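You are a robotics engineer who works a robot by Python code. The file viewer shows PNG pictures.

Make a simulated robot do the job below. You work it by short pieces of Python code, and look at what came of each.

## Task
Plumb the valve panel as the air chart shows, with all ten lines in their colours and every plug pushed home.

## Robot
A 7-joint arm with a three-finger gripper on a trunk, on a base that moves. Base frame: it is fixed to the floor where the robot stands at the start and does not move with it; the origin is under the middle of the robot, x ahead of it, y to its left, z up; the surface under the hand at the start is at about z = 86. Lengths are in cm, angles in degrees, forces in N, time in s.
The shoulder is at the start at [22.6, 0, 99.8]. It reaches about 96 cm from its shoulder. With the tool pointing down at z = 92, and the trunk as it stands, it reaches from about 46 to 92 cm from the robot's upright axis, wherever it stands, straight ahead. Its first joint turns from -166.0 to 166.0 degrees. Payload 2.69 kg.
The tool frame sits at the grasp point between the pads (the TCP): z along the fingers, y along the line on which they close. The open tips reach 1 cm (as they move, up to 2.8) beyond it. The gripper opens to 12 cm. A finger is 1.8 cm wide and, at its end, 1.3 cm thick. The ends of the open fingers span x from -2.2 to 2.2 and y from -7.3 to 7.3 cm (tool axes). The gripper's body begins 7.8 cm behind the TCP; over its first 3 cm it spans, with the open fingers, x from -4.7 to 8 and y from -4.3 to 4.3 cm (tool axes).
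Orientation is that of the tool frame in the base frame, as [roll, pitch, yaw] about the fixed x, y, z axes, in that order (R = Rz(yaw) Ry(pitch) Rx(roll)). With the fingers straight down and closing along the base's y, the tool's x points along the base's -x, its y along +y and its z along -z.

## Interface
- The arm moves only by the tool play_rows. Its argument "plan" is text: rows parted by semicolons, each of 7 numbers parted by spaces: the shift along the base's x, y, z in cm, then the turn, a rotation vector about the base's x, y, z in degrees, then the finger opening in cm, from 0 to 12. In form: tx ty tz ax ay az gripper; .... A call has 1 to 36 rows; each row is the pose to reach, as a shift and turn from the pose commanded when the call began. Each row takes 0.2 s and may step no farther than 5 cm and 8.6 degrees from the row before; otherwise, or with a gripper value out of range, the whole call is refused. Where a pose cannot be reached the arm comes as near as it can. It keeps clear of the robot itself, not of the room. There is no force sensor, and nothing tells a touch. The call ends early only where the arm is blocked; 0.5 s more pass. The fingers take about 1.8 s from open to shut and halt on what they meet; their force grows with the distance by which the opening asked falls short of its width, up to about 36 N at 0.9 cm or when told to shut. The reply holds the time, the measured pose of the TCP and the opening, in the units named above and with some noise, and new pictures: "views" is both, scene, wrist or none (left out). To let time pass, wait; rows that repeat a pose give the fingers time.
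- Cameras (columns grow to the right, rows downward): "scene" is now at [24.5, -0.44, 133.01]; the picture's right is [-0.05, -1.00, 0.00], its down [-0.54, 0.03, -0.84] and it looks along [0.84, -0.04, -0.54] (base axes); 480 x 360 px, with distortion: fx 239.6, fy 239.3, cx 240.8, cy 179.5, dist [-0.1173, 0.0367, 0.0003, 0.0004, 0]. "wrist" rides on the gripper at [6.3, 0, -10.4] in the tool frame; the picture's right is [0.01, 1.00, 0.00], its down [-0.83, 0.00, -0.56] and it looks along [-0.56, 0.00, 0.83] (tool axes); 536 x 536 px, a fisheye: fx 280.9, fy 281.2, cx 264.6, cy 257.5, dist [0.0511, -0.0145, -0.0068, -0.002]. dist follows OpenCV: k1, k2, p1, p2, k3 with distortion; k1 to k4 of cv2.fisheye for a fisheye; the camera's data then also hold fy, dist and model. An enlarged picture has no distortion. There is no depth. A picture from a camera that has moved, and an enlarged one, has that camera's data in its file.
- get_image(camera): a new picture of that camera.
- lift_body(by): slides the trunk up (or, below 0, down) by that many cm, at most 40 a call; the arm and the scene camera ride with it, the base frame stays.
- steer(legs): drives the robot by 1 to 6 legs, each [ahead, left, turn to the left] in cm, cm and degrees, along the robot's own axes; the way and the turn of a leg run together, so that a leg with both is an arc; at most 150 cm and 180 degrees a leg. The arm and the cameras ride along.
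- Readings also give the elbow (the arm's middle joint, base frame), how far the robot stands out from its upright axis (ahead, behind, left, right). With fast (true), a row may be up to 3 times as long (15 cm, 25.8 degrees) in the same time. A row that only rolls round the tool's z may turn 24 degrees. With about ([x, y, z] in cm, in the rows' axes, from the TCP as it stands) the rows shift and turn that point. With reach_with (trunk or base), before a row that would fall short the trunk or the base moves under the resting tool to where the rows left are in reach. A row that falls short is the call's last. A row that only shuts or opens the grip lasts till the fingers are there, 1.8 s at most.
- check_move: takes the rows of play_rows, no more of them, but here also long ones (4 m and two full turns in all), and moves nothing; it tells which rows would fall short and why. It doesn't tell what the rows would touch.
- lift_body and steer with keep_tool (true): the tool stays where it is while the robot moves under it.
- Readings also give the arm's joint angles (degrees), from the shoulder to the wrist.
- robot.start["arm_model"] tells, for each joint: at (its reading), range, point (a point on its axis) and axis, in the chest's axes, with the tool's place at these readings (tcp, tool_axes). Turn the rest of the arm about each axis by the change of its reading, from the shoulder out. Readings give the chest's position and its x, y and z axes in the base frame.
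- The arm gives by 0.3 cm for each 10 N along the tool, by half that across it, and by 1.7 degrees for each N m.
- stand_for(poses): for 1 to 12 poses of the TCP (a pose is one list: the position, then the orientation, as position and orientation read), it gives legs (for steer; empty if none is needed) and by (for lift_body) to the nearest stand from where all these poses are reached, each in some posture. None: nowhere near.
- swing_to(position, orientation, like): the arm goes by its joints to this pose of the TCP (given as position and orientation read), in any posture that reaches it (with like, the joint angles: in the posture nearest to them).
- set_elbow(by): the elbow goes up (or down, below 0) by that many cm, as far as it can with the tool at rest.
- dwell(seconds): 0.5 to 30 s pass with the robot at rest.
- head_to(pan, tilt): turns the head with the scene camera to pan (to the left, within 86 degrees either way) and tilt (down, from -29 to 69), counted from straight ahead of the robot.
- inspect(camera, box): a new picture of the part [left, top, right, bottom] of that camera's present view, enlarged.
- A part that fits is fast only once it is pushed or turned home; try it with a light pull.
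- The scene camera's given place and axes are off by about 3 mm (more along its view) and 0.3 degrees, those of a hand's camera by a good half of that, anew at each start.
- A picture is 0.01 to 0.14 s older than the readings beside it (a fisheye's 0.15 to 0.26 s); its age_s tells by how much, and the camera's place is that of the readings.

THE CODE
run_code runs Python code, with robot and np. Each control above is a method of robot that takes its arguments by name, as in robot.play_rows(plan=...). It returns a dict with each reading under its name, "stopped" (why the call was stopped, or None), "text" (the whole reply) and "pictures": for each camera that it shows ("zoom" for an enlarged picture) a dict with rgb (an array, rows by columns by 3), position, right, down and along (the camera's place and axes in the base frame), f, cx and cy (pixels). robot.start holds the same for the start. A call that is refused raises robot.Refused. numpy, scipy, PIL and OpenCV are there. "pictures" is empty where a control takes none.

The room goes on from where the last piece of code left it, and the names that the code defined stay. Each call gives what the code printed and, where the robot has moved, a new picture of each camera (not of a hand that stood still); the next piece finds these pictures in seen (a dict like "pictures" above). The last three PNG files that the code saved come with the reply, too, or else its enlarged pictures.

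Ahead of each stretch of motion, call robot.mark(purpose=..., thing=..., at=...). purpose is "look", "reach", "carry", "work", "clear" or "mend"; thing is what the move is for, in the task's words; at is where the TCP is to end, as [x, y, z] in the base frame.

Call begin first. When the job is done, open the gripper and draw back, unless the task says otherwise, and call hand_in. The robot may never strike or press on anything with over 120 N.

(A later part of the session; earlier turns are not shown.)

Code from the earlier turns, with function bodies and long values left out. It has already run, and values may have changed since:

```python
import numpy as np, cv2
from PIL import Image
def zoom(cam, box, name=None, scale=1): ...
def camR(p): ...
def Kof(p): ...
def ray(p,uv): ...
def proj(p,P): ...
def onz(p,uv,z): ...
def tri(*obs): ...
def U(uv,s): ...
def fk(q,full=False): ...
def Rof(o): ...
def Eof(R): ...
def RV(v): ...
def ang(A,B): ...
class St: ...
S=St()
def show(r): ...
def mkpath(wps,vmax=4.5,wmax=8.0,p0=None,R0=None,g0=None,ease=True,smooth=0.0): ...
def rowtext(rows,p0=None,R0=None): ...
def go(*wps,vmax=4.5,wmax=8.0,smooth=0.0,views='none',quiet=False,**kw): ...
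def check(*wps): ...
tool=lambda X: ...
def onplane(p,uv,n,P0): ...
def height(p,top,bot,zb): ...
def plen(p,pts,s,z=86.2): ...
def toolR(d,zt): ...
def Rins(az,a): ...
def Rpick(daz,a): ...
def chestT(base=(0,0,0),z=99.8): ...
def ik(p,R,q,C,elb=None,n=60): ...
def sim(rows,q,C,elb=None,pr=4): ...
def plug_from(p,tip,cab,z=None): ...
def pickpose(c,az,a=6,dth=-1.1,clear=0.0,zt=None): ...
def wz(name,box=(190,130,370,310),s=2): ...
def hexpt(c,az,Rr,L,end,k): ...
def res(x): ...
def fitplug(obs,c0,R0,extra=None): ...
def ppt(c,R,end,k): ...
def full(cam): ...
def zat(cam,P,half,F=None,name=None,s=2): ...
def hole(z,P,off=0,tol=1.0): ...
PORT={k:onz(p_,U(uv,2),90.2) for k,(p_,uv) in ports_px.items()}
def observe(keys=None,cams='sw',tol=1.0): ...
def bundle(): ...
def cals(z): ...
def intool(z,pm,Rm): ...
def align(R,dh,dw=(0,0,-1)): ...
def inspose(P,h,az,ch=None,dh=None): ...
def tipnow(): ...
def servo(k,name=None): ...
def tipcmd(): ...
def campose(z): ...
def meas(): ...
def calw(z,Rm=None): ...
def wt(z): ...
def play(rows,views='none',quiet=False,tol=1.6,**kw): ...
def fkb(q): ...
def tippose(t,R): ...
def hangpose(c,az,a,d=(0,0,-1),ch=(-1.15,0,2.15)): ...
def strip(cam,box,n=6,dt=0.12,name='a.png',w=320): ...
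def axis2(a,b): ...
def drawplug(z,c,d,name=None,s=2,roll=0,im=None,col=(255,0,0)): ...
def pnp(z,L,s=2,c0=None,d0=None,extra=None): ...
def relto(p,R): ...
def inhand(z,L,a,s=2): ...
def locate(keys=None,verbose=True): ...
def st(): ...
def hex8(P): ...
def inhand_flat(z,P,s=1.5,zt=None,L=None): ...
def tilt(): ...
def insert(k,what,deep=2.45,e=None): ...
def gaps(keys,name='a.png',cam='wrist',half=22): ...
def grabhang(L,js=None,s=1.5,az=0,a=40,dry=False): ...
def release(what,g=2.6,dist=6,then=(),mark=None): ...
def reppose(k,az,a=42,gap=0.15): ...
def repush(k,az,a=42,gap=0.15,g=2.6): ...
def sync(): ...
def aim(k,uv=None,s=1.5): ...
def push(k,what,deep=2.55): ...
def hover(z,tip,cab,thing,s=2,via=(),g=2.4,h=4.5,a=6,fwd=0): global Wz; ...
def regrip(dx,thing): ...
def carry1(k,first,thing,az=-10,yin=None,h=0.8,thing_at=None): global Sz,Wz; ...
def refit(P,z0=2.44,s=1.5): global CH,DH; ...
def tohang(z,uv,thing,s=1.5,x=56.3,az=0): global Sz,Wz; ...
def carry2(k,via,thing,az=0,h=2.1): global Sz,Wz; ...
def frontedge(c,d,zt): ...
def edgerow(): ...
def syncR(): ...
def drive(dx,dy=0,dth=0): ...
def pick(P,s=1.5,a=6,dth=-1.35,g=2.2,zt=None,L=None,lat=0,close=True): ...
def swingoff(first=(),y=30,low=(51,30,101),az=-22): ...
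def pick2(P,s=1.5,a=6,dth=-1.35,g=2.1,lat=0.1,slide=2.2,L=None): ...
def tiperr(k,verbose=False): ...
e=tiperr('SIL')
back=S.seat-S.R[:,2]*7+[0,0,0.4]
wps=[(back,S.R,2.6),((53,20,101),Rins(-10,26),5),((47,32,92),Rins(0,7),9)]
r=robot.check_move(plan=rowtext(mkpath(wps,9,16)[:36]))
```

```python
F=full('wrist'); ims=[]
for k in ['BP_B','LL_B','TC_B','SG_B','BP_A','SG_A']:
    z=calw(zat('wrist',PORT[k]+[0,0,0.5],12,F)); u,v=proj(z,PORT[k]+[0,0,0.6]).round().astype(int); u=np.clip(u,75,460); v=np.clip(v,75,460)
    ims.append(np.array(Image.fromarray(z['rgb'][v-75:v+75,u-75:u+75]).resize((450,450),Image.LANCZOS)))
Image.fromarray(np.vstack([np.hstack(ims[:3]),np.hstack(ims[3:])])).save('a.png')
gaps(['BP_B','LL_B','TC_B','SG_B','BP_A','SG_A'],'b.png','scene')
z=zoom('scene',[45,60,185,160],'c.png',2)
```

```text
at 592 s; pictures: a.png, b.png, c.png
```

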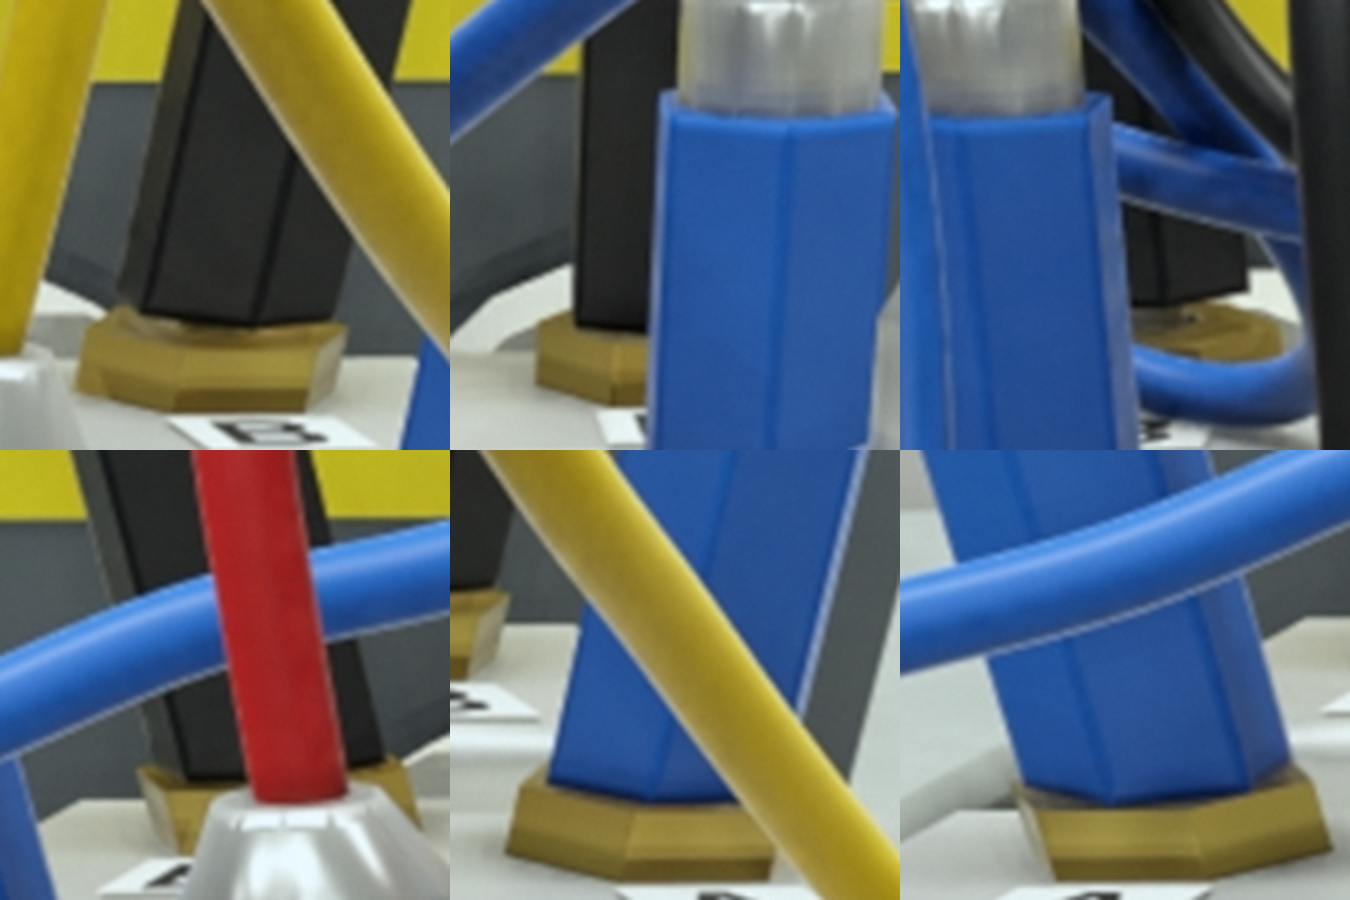

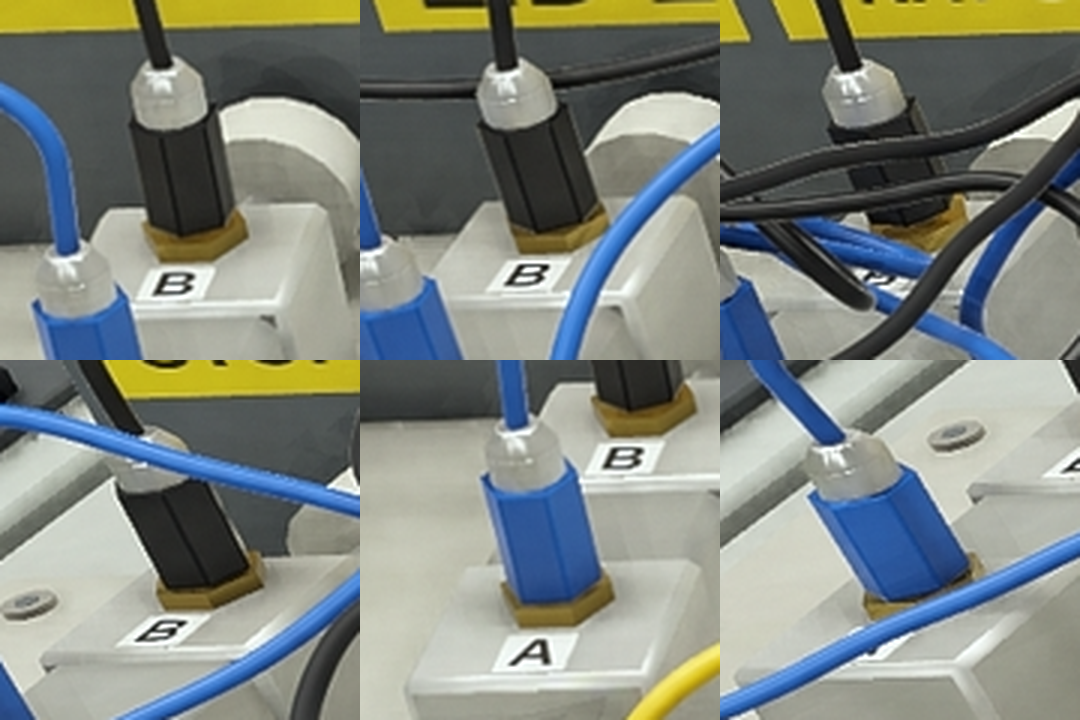

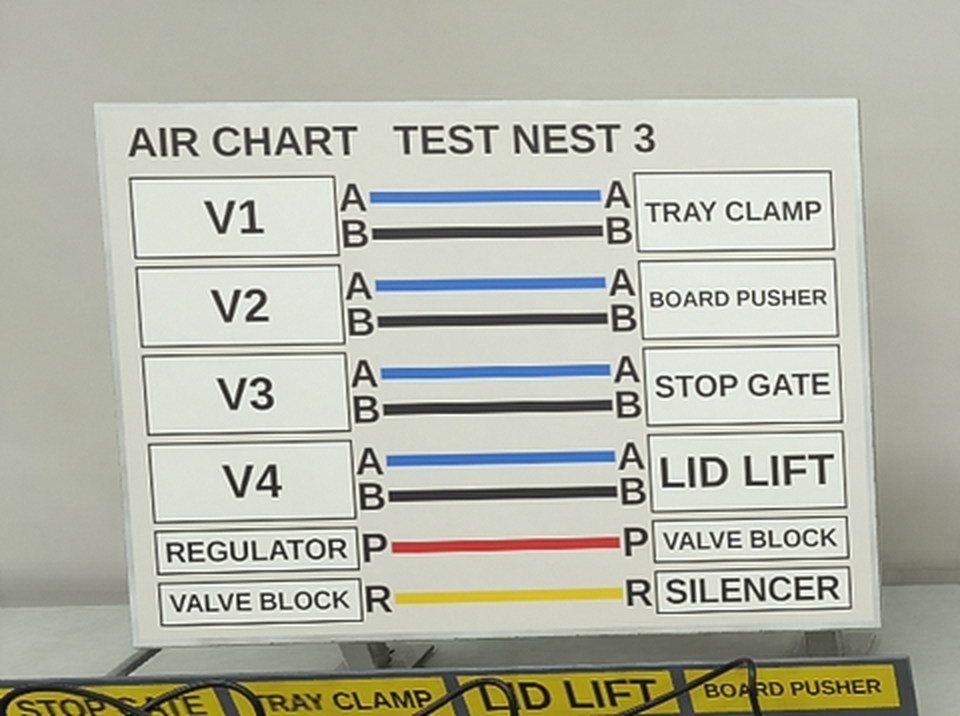

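```python
def tight(keys,name,F=None,w=4):
    F=full('wrist') if F is None else F; ims=[]
    for k in keys:
        z=calw(zat('wrist',PORT[k]+[0,0,0.5],12,F)); P=PORT[k]+[0,0,0.3]
        u,v=proj(z,P); h=int(np.linalg.norm(proj(z,P+[0,0,1.4])-[u,v])); h=min(max(h,40),200)
        u=int(np.clip(u,h,535-h)); v=int(np.clip(v,h,535-h))
        ims.append(np.array(Image.fromarray(z['rgb'][v-h:v+h,u-h:u+h]).resize((340,340),Image.LANCZOS)))
    while len(ims)%w: ims.append(ims[0]*0)
    Image.fromarray(np.vstack([np.hstack(ims[i:i+w]) for i in range(0,len(ims),w)])).save(name)
tight(['REG','P','R','SIL','V1A','V2A','V3A','V4A','V1B','V2B','V3B','V4B'],'a.png')
tight(['SG_A','TC_A','LL_A','BP_A','SG_B','TC_B','LL_B','BP_B'],'b.png')
Sz=zat('scene',PORT['TC_B'],40,None,'c.png',2.5)
```

```text
at 592 s; pictures: a.png, b.png, c.png
```

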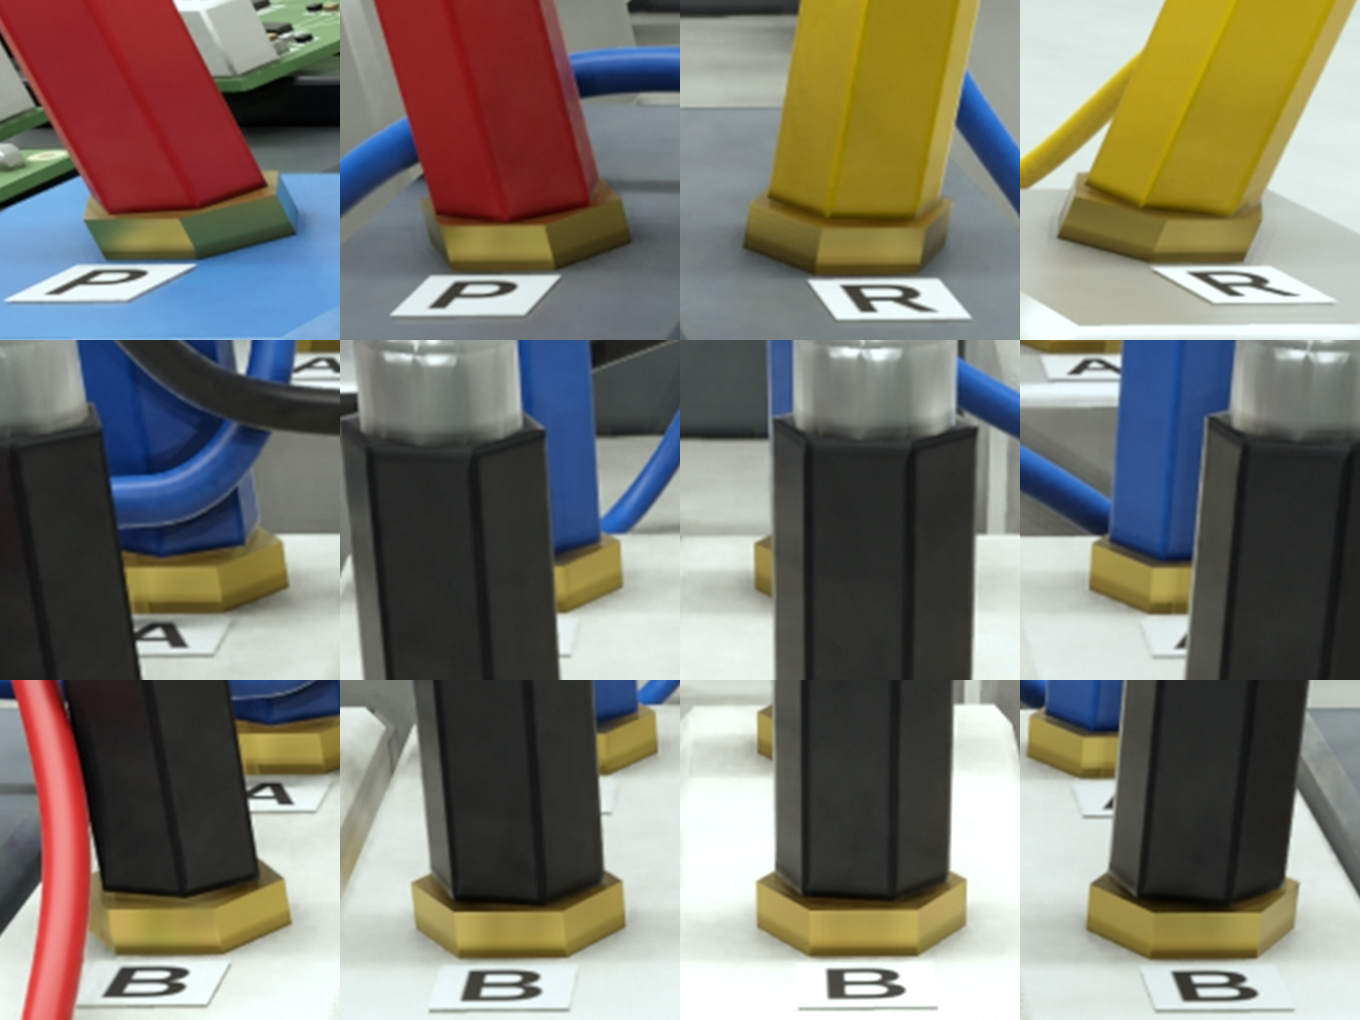

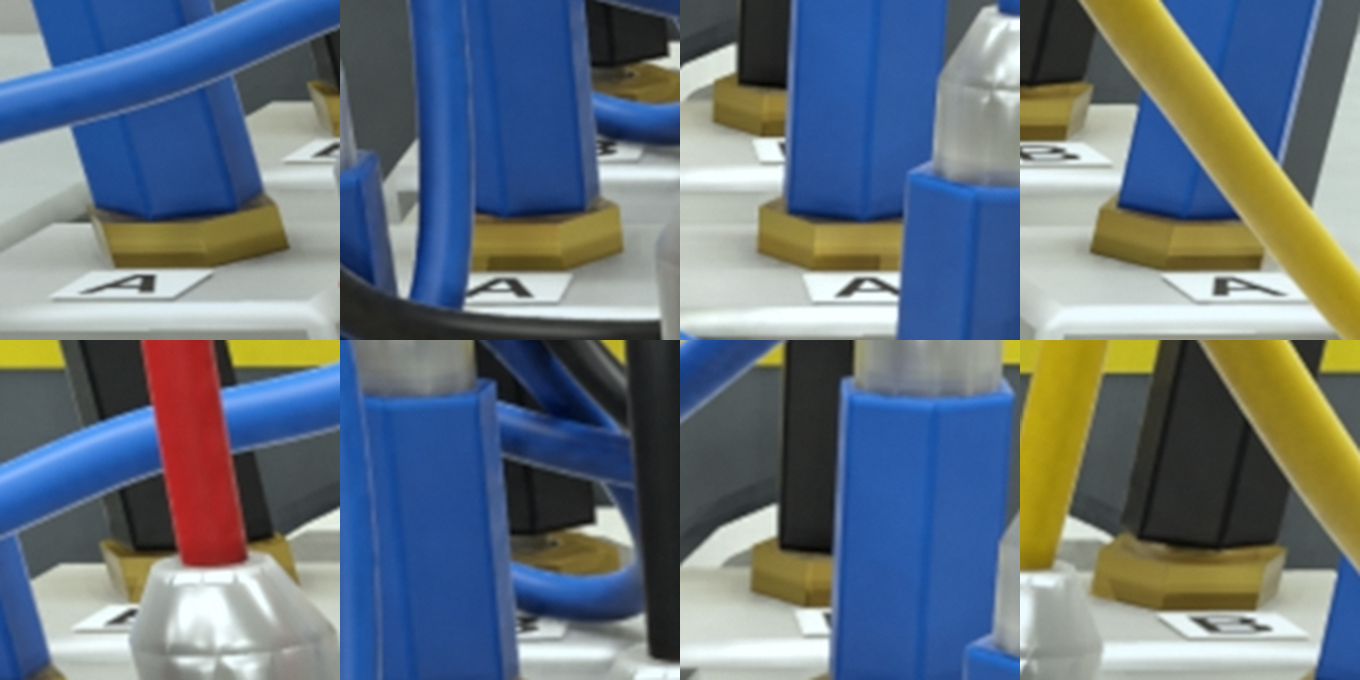

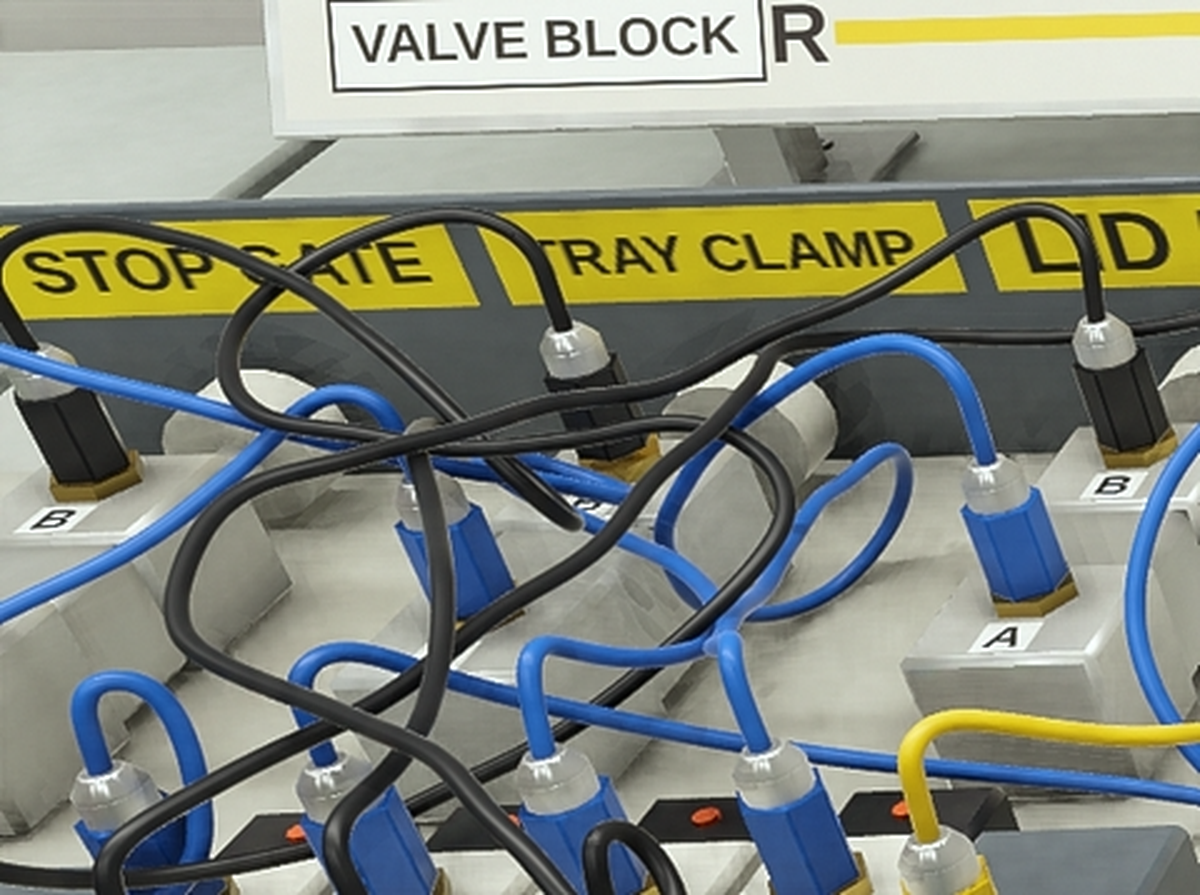

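```python
AZ,AA=21,52
dh=np.array([-np.cos(np.radians(AA)),0,np.sin(np.radians(AA))]); ch=np.array([-1.45,0,2.45])
print('finger corner',(np.array([-2.2,0,2.72])-ch)@dh,'thumb corner',(np.array([-0.9,0,2.72])-ch)@dh)
p,R=hangpose(PORT['TC_B']+[0,0,1.1+0.17],AZ,AA,ch=ch); print(p)
pre=p-R[:,2]*3
wps=[((50,30,105),Rins(0,20),6),((68,33,113),Rins(12,42),3.5),(pre+[0,0,6],R,2.6)]
r=robot.check_move(plan=rowtext(mkpath(wps+[(pre,R,2.6),(p,R,2.6),(p+[0,0,-1.6],R,2.6)],9,16)[:36])); print(r['text'][:400])
if 'every row' in r['text']:
    robot.mark(purpose='mend',thing='black plug in TRAY CLAMP B, push fully home',at=p.round(1).tolist())
    go(*wps,smooth=1.0,vmax=4.0)
    Wz=wz('a.png',(175,130,355,310),1.8); print(proj(calw(Wz),PORT['TC_B'])*1.8); Sz=zat('scene',PORT['TC_B'],40,None,'b.png',2.5)
```

```text
finger corner 0.6745090099680588 thumb corner -0.12585090795529705
[86.5  40.35 95.34]
every row is in reach
t 595.7 pos [84.85, 39.97, 103.9] ori [-179.7, -38.0, 20.9] gap 2.59 
 q [-50.9, 103.9, 59.0, 25.8, 109.0, 77.9, 5.4] elb [43.33, 17.14, 107.84] base [-3.23, -8.54, 0.3] chest [9.59, -8.21, 97.5] stop None
 err [0.08 0.28 0.19] 0.25
[508.17 594.53]
at 596 s; pictures: scene, wrist, a.png, b.png
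```

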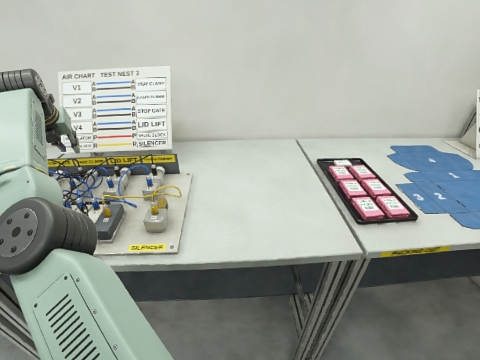

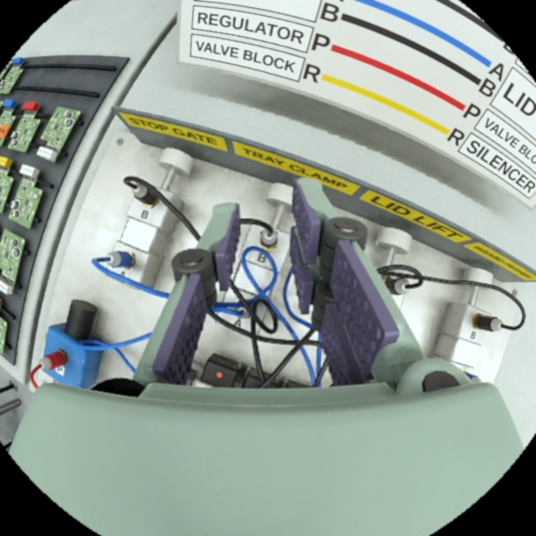

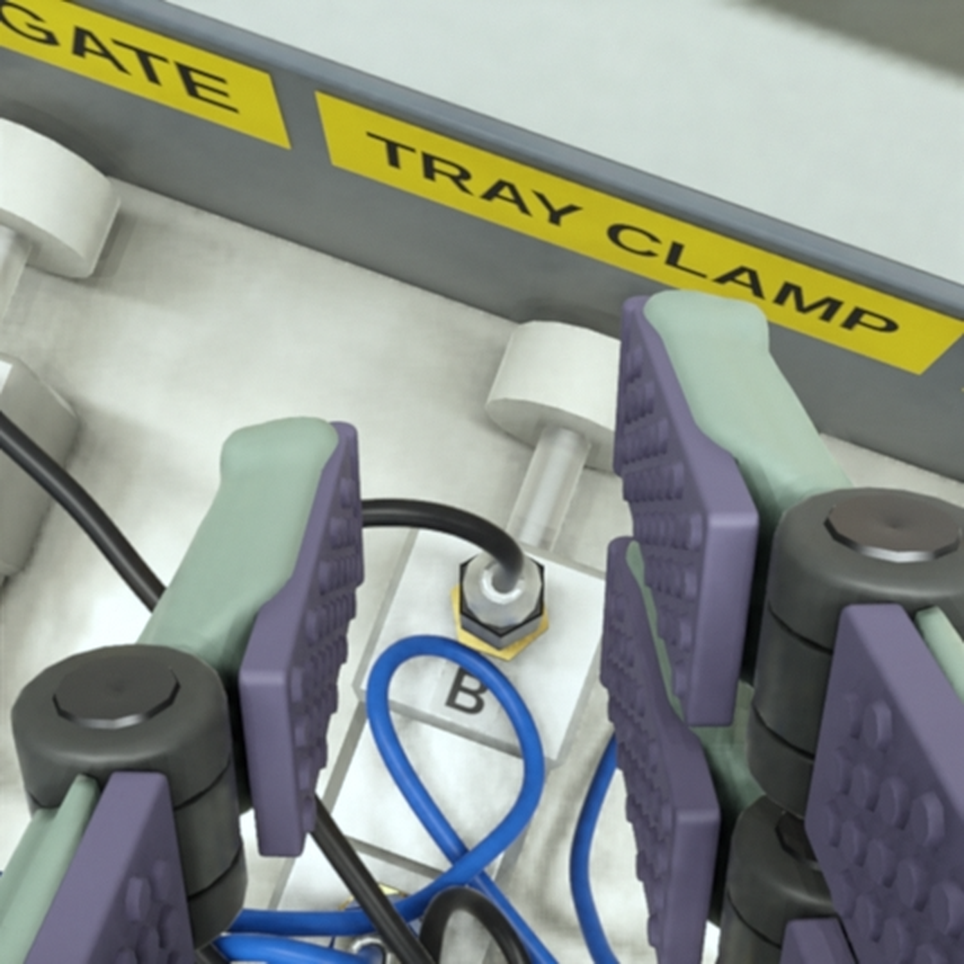

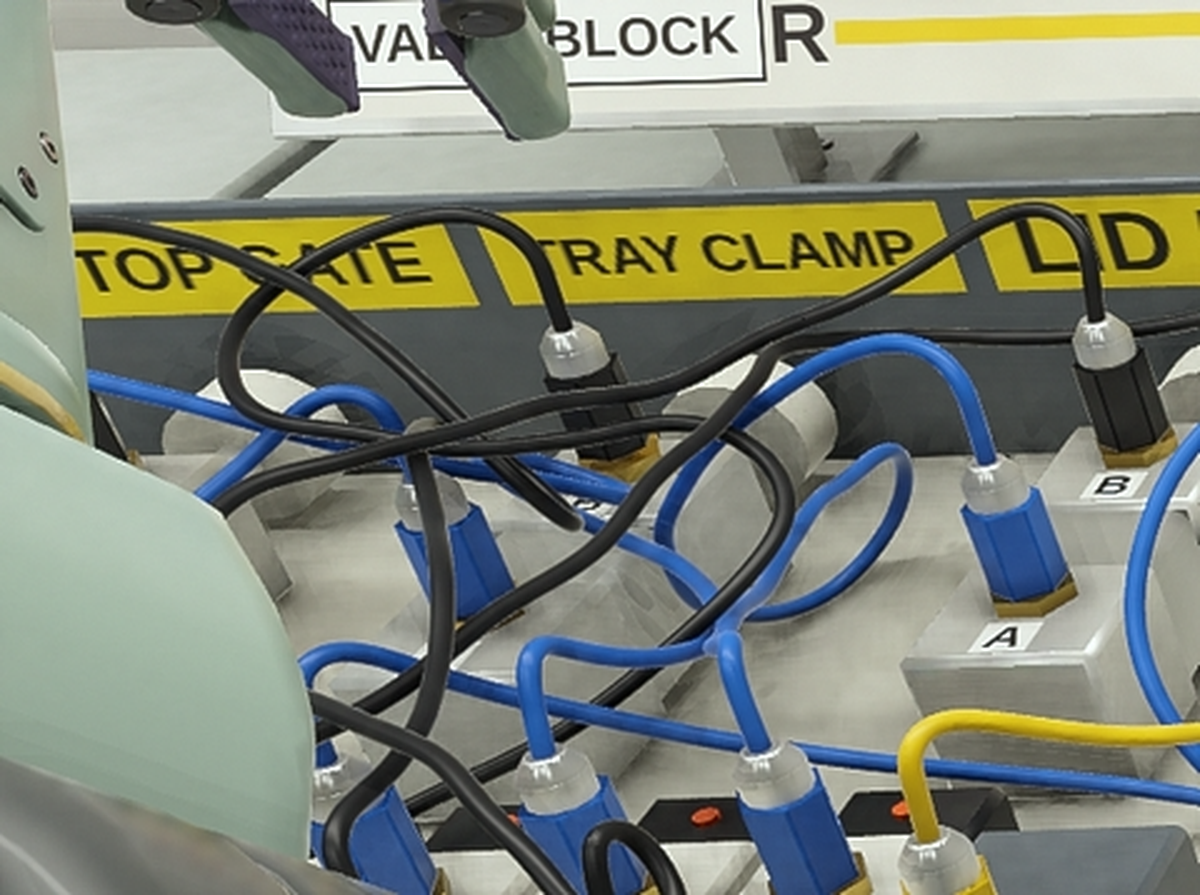

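```python
Ptop=onz(calw(Wz),U((502,589),1.8),91.25+2.37); print(Ptop,PORT['TC_B'])
pm,Rm=meas(); off=S.p-pm; print(off)
p,R=hangpose(np.array([Ptop[0],Ptop[1],91.25+1.1+0.17]),AZ,AA,ch=ch); p=p+0.8*off
go((p-R[:,2]*3,R,2.5),(p,R,2.4),smooth=0.5,vmax=2.0)
S.r=robot.dwell(seconds=0.5)
Wz=wz('a.png',(215,190,315,290),1.5); print(meas()[0]-S.p)
```

```text
[86.57 40.54 93.62] [86.84 40.48 91.25]
[ 0.02 -0.47 -0.15]
t 597.3 pos [86.23, 40.26, 95.27] ori [179.8, -37.8, 21.4] gap 2.37 
 q [-55.3, 94.8, 61.4, 37.2, 110.5, 73.0, -0.1] elb [42.04, 19.82, 102.2] base [-3.23, -8.54, 0.3] chest [9.59, -8.21, 97.5] stop None
 err [-0.01  0.23  0.05] 0.38
[0.06 0.26 0.14]
at 598 s; pictures: scene, wrist, a.png
```

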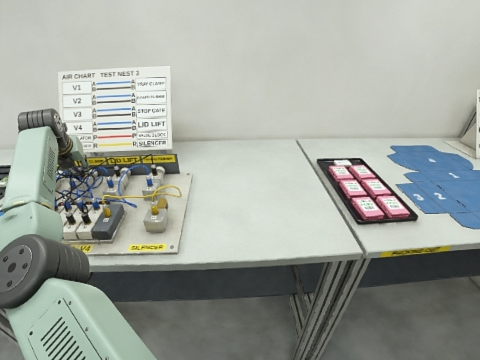

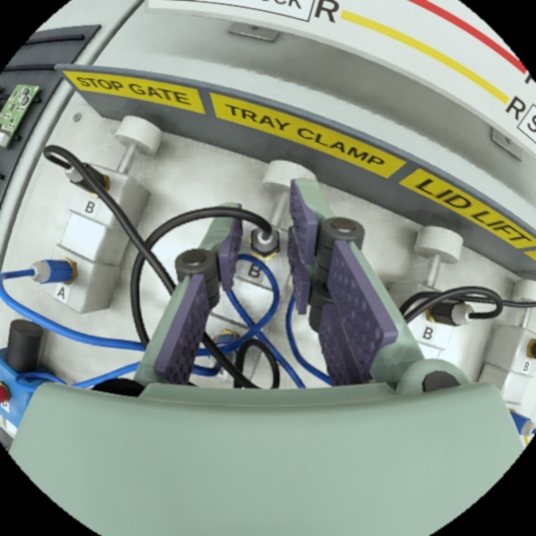

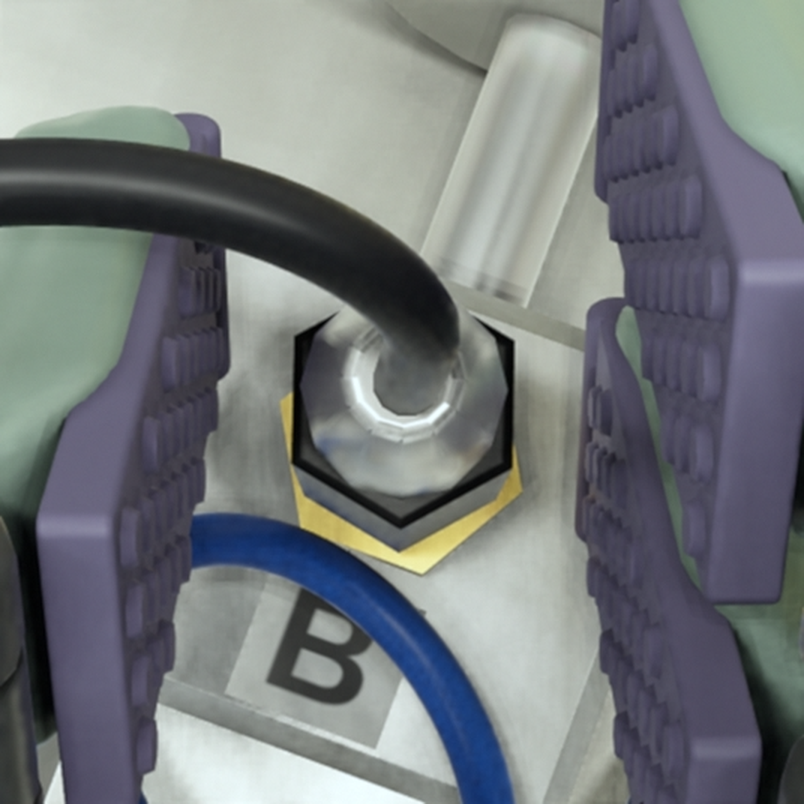

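```python
c_,d_=pnp(wt(Wz),hex8([(294,337),(291,465),(401,528),(513,468),None,(301,497),(399,551),(498,500)]),1.5,c0=ch,d0=dh)
print('finger corner',(np.array([-2.2,0,2.72])-c_)@dh,'thumb corner',(np.array([-0.9,0,2.72])-c_)@dh)
p0=S.p.copy(); t0=tilt()
if abs(c_[1])<0.2:
    go((None,None,0),quiet=True); z1=wz('c.png',(215,190,315,290),1); s0=(meas()[0]+np.array(S.r['position']))/2; print('gap',S.r['finger_gap'])
    robot.mark(purpose='work',thing='black plug in TRAY CLAMP B, push home',at=(p0-[0,0,0.2]).round(1).tolist())
    go((p0+[0,0,-1.5],None,0),vmax=0.35,quiet=True,tol=2.2); z2=wz('c.png',(215,190,315,290),1); s1=(meas()[0]+np.array(S.r['position']))/2
    print('moved',s1-s0,'load',tilt()-t0,'give',s1-S.p,'gap',S.r['finger_gap'])
    Image.fromarray(np.hstack([z1['rgb'],z2['rgb']])).resize((1500,750),Image.LANCZOS).save('c.png')
    Sz=zat('scene',PORT['TC_B'],40,None,'b.png',2)
```

```text
fit [-1.35 -0.01  2.51] axis [-0.617, -0.007, 0.787] res 1.8 sd [0.04 0.   0.07 0.28 0.22 0.26]
finger corner 0.6923186864802457 thumb corner -0.10804123144311022
gap 1.41
moved [-0.05 -0.05 -0.17] load 19.20971591494406 give [0.06 0.16 1.45] gap 1.41
at 600 s; pictures: scene, wrist, c.png, b.png
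```

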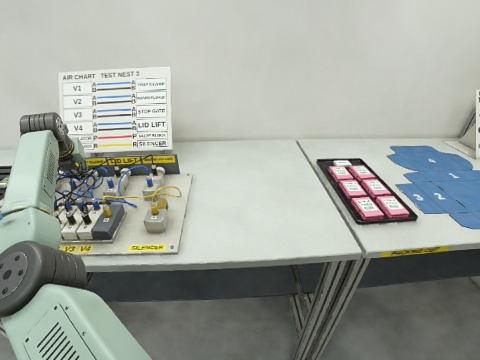

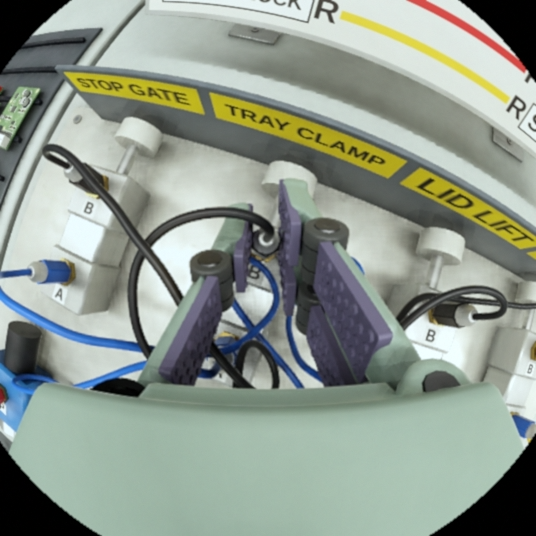

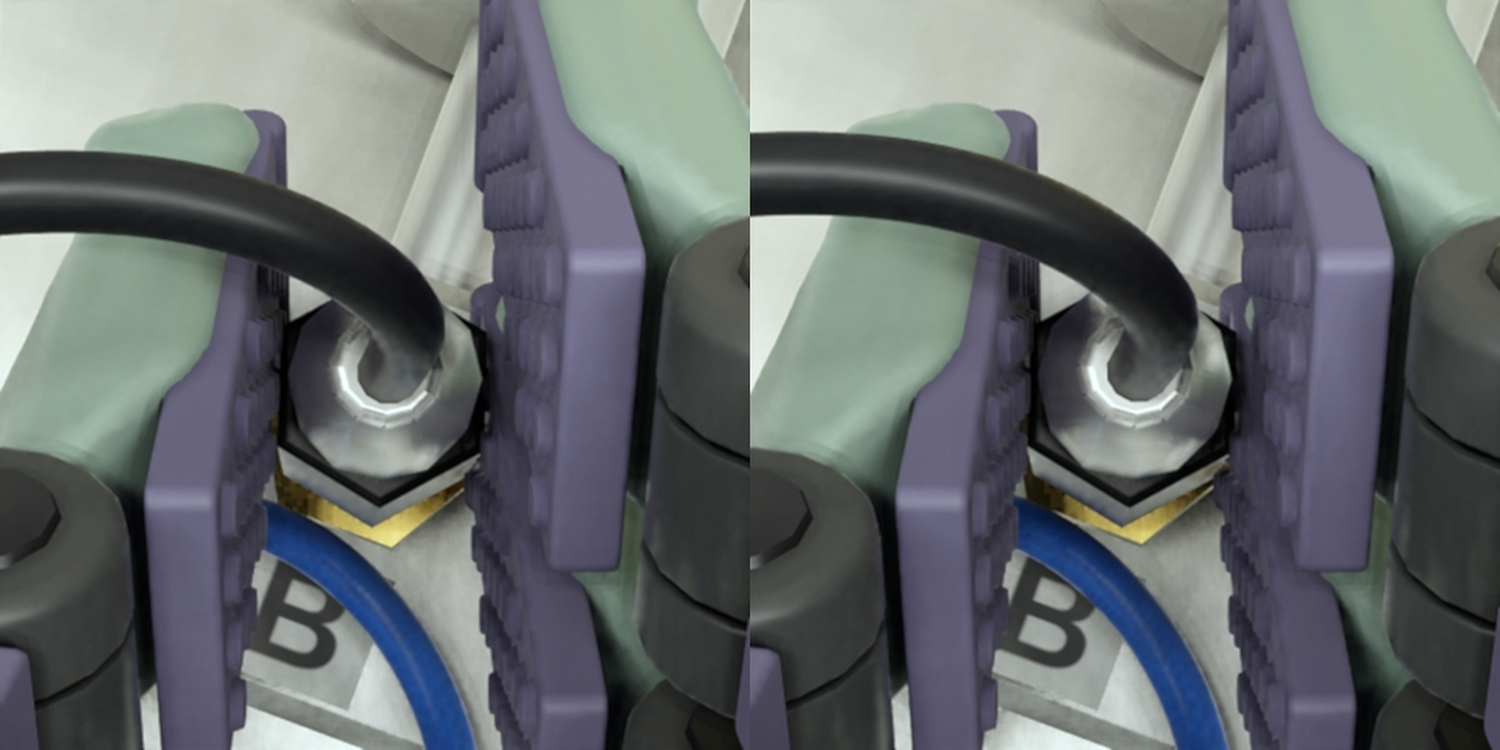

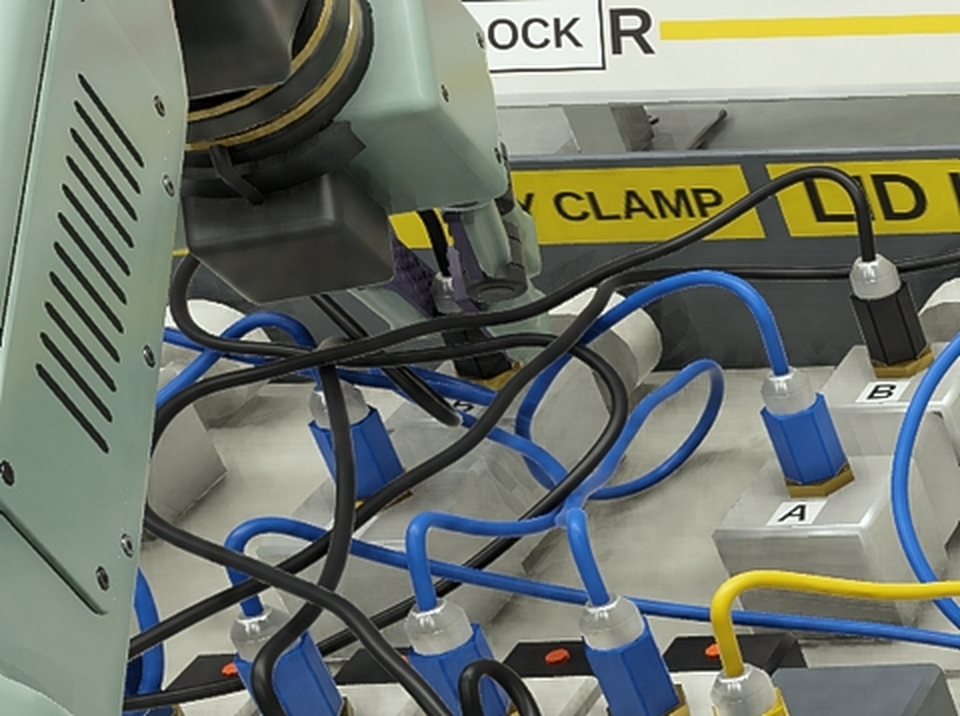

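```python
seat=p0+[0,0,-0.15]
wps=[(seat-S.R[:,2]*4,S.R,2.5),(seat-S.R[:,2]*5+[0,0,5],S.R,2.6),((68,33,112),Rins(12,42),4),((50,30,104),Rins(0,20),7),((47,32,92),Rins(0,7),10)]
r=robot.check_move(plan=rowtext(mkpath(wps,9,16)[:36])); print(r['text'][:300])
if 'every row' in r['text']:
    robot.mark(purpose='clear',thing='black plug in TRAY CLAMP B',at=[47,32,92])
    play([(p0+[0,0,-0.7],S.R,0),(seat,S.R,0),(seat,S.R,2.5)],quiet=True)
    go(*wps,smooth=0.7,vmax=3.6); S.r=robot.dwell(seconds=1.0)
    tight(['REG','P','R','SIL','V1A','V2A','V3A','V4A','V1B','V2B','V3B','V4B'],'a.png')
    tight(['SG_A','TC_A','LL_A','BP_A','SG_B','TC_B','LL_B','BP_B'],'b.png')
    Sz=zoom('scene',[0,140,200,280],'c.png',2.6)
```

```text
every row is in reach
t 605.5 pos [47.07, 32.12, 92.15] ori [-179.3, -83.0, -0.6] gap 10.07 
 q [-113.7, 29.3, 34.7, 123.0, 91.1, 78.5, 30.8] elb [13.13, 11.42, 67.51] base [-3.23, -8.54, 0.3] chest [9.46, -8.28, 97.49] stop None
 err [0.07 0.12 0.15] 0.13
at 607 s; pictures: scene, wrist, a.png, b.png, c.png
```

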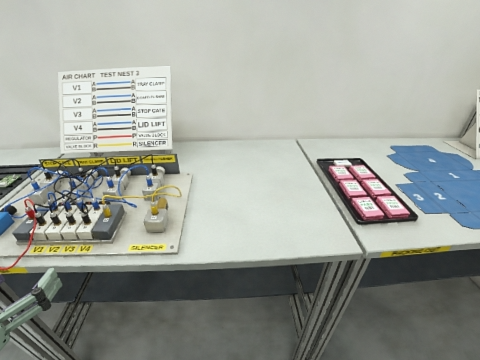

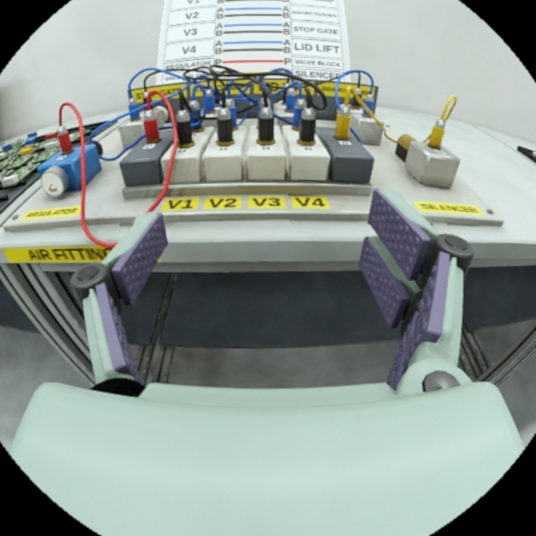

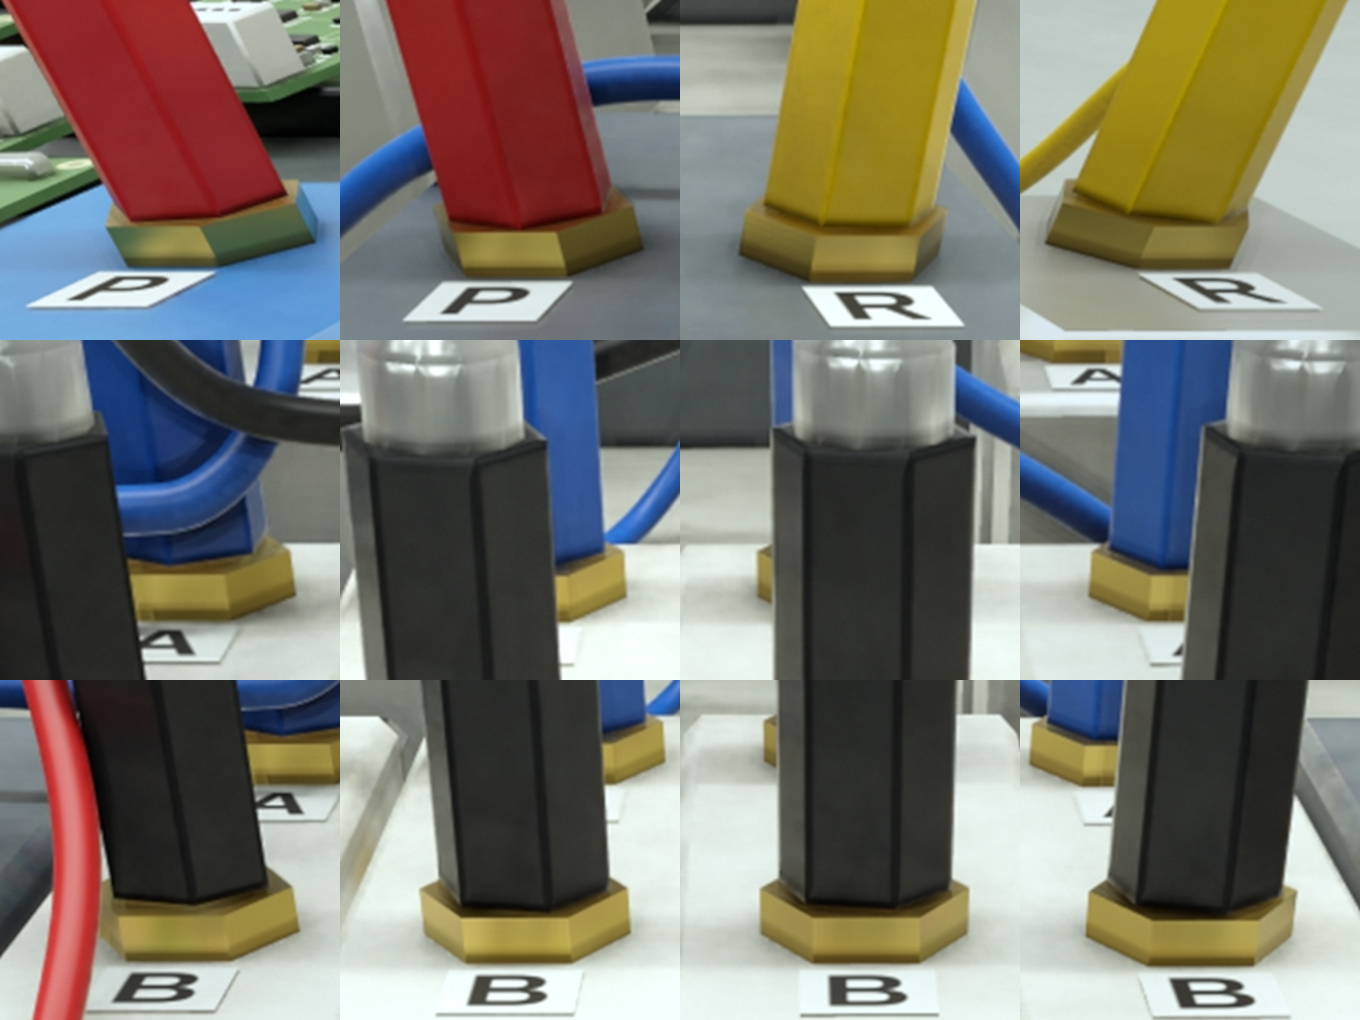

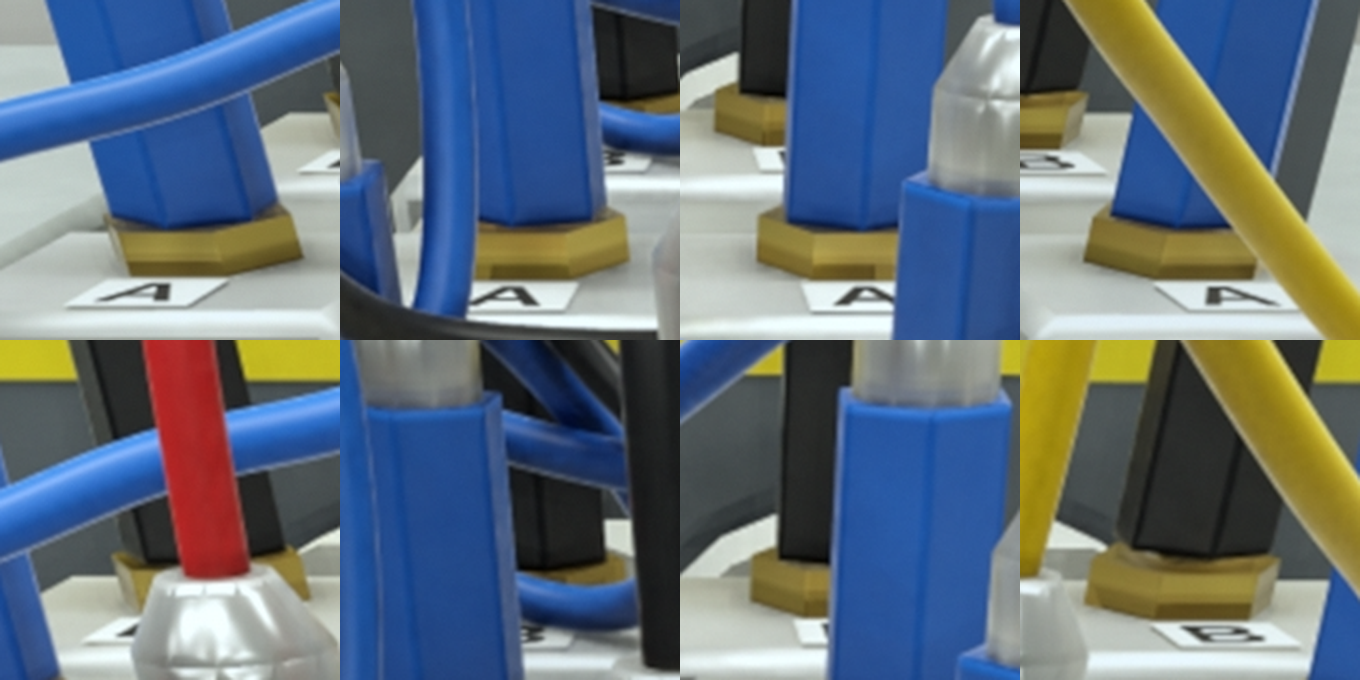

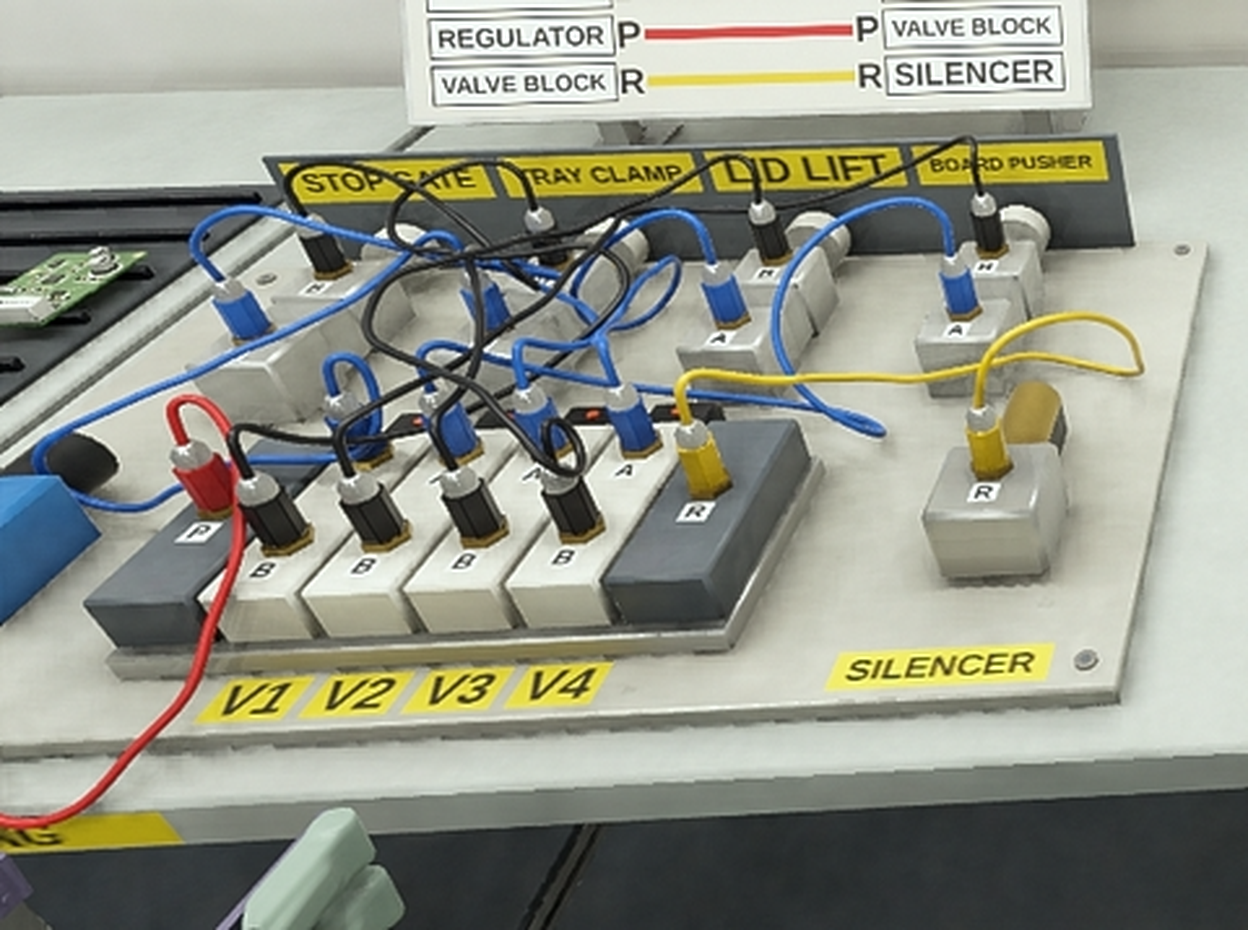

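Request:
hand_in()

```text
Handed in.
```

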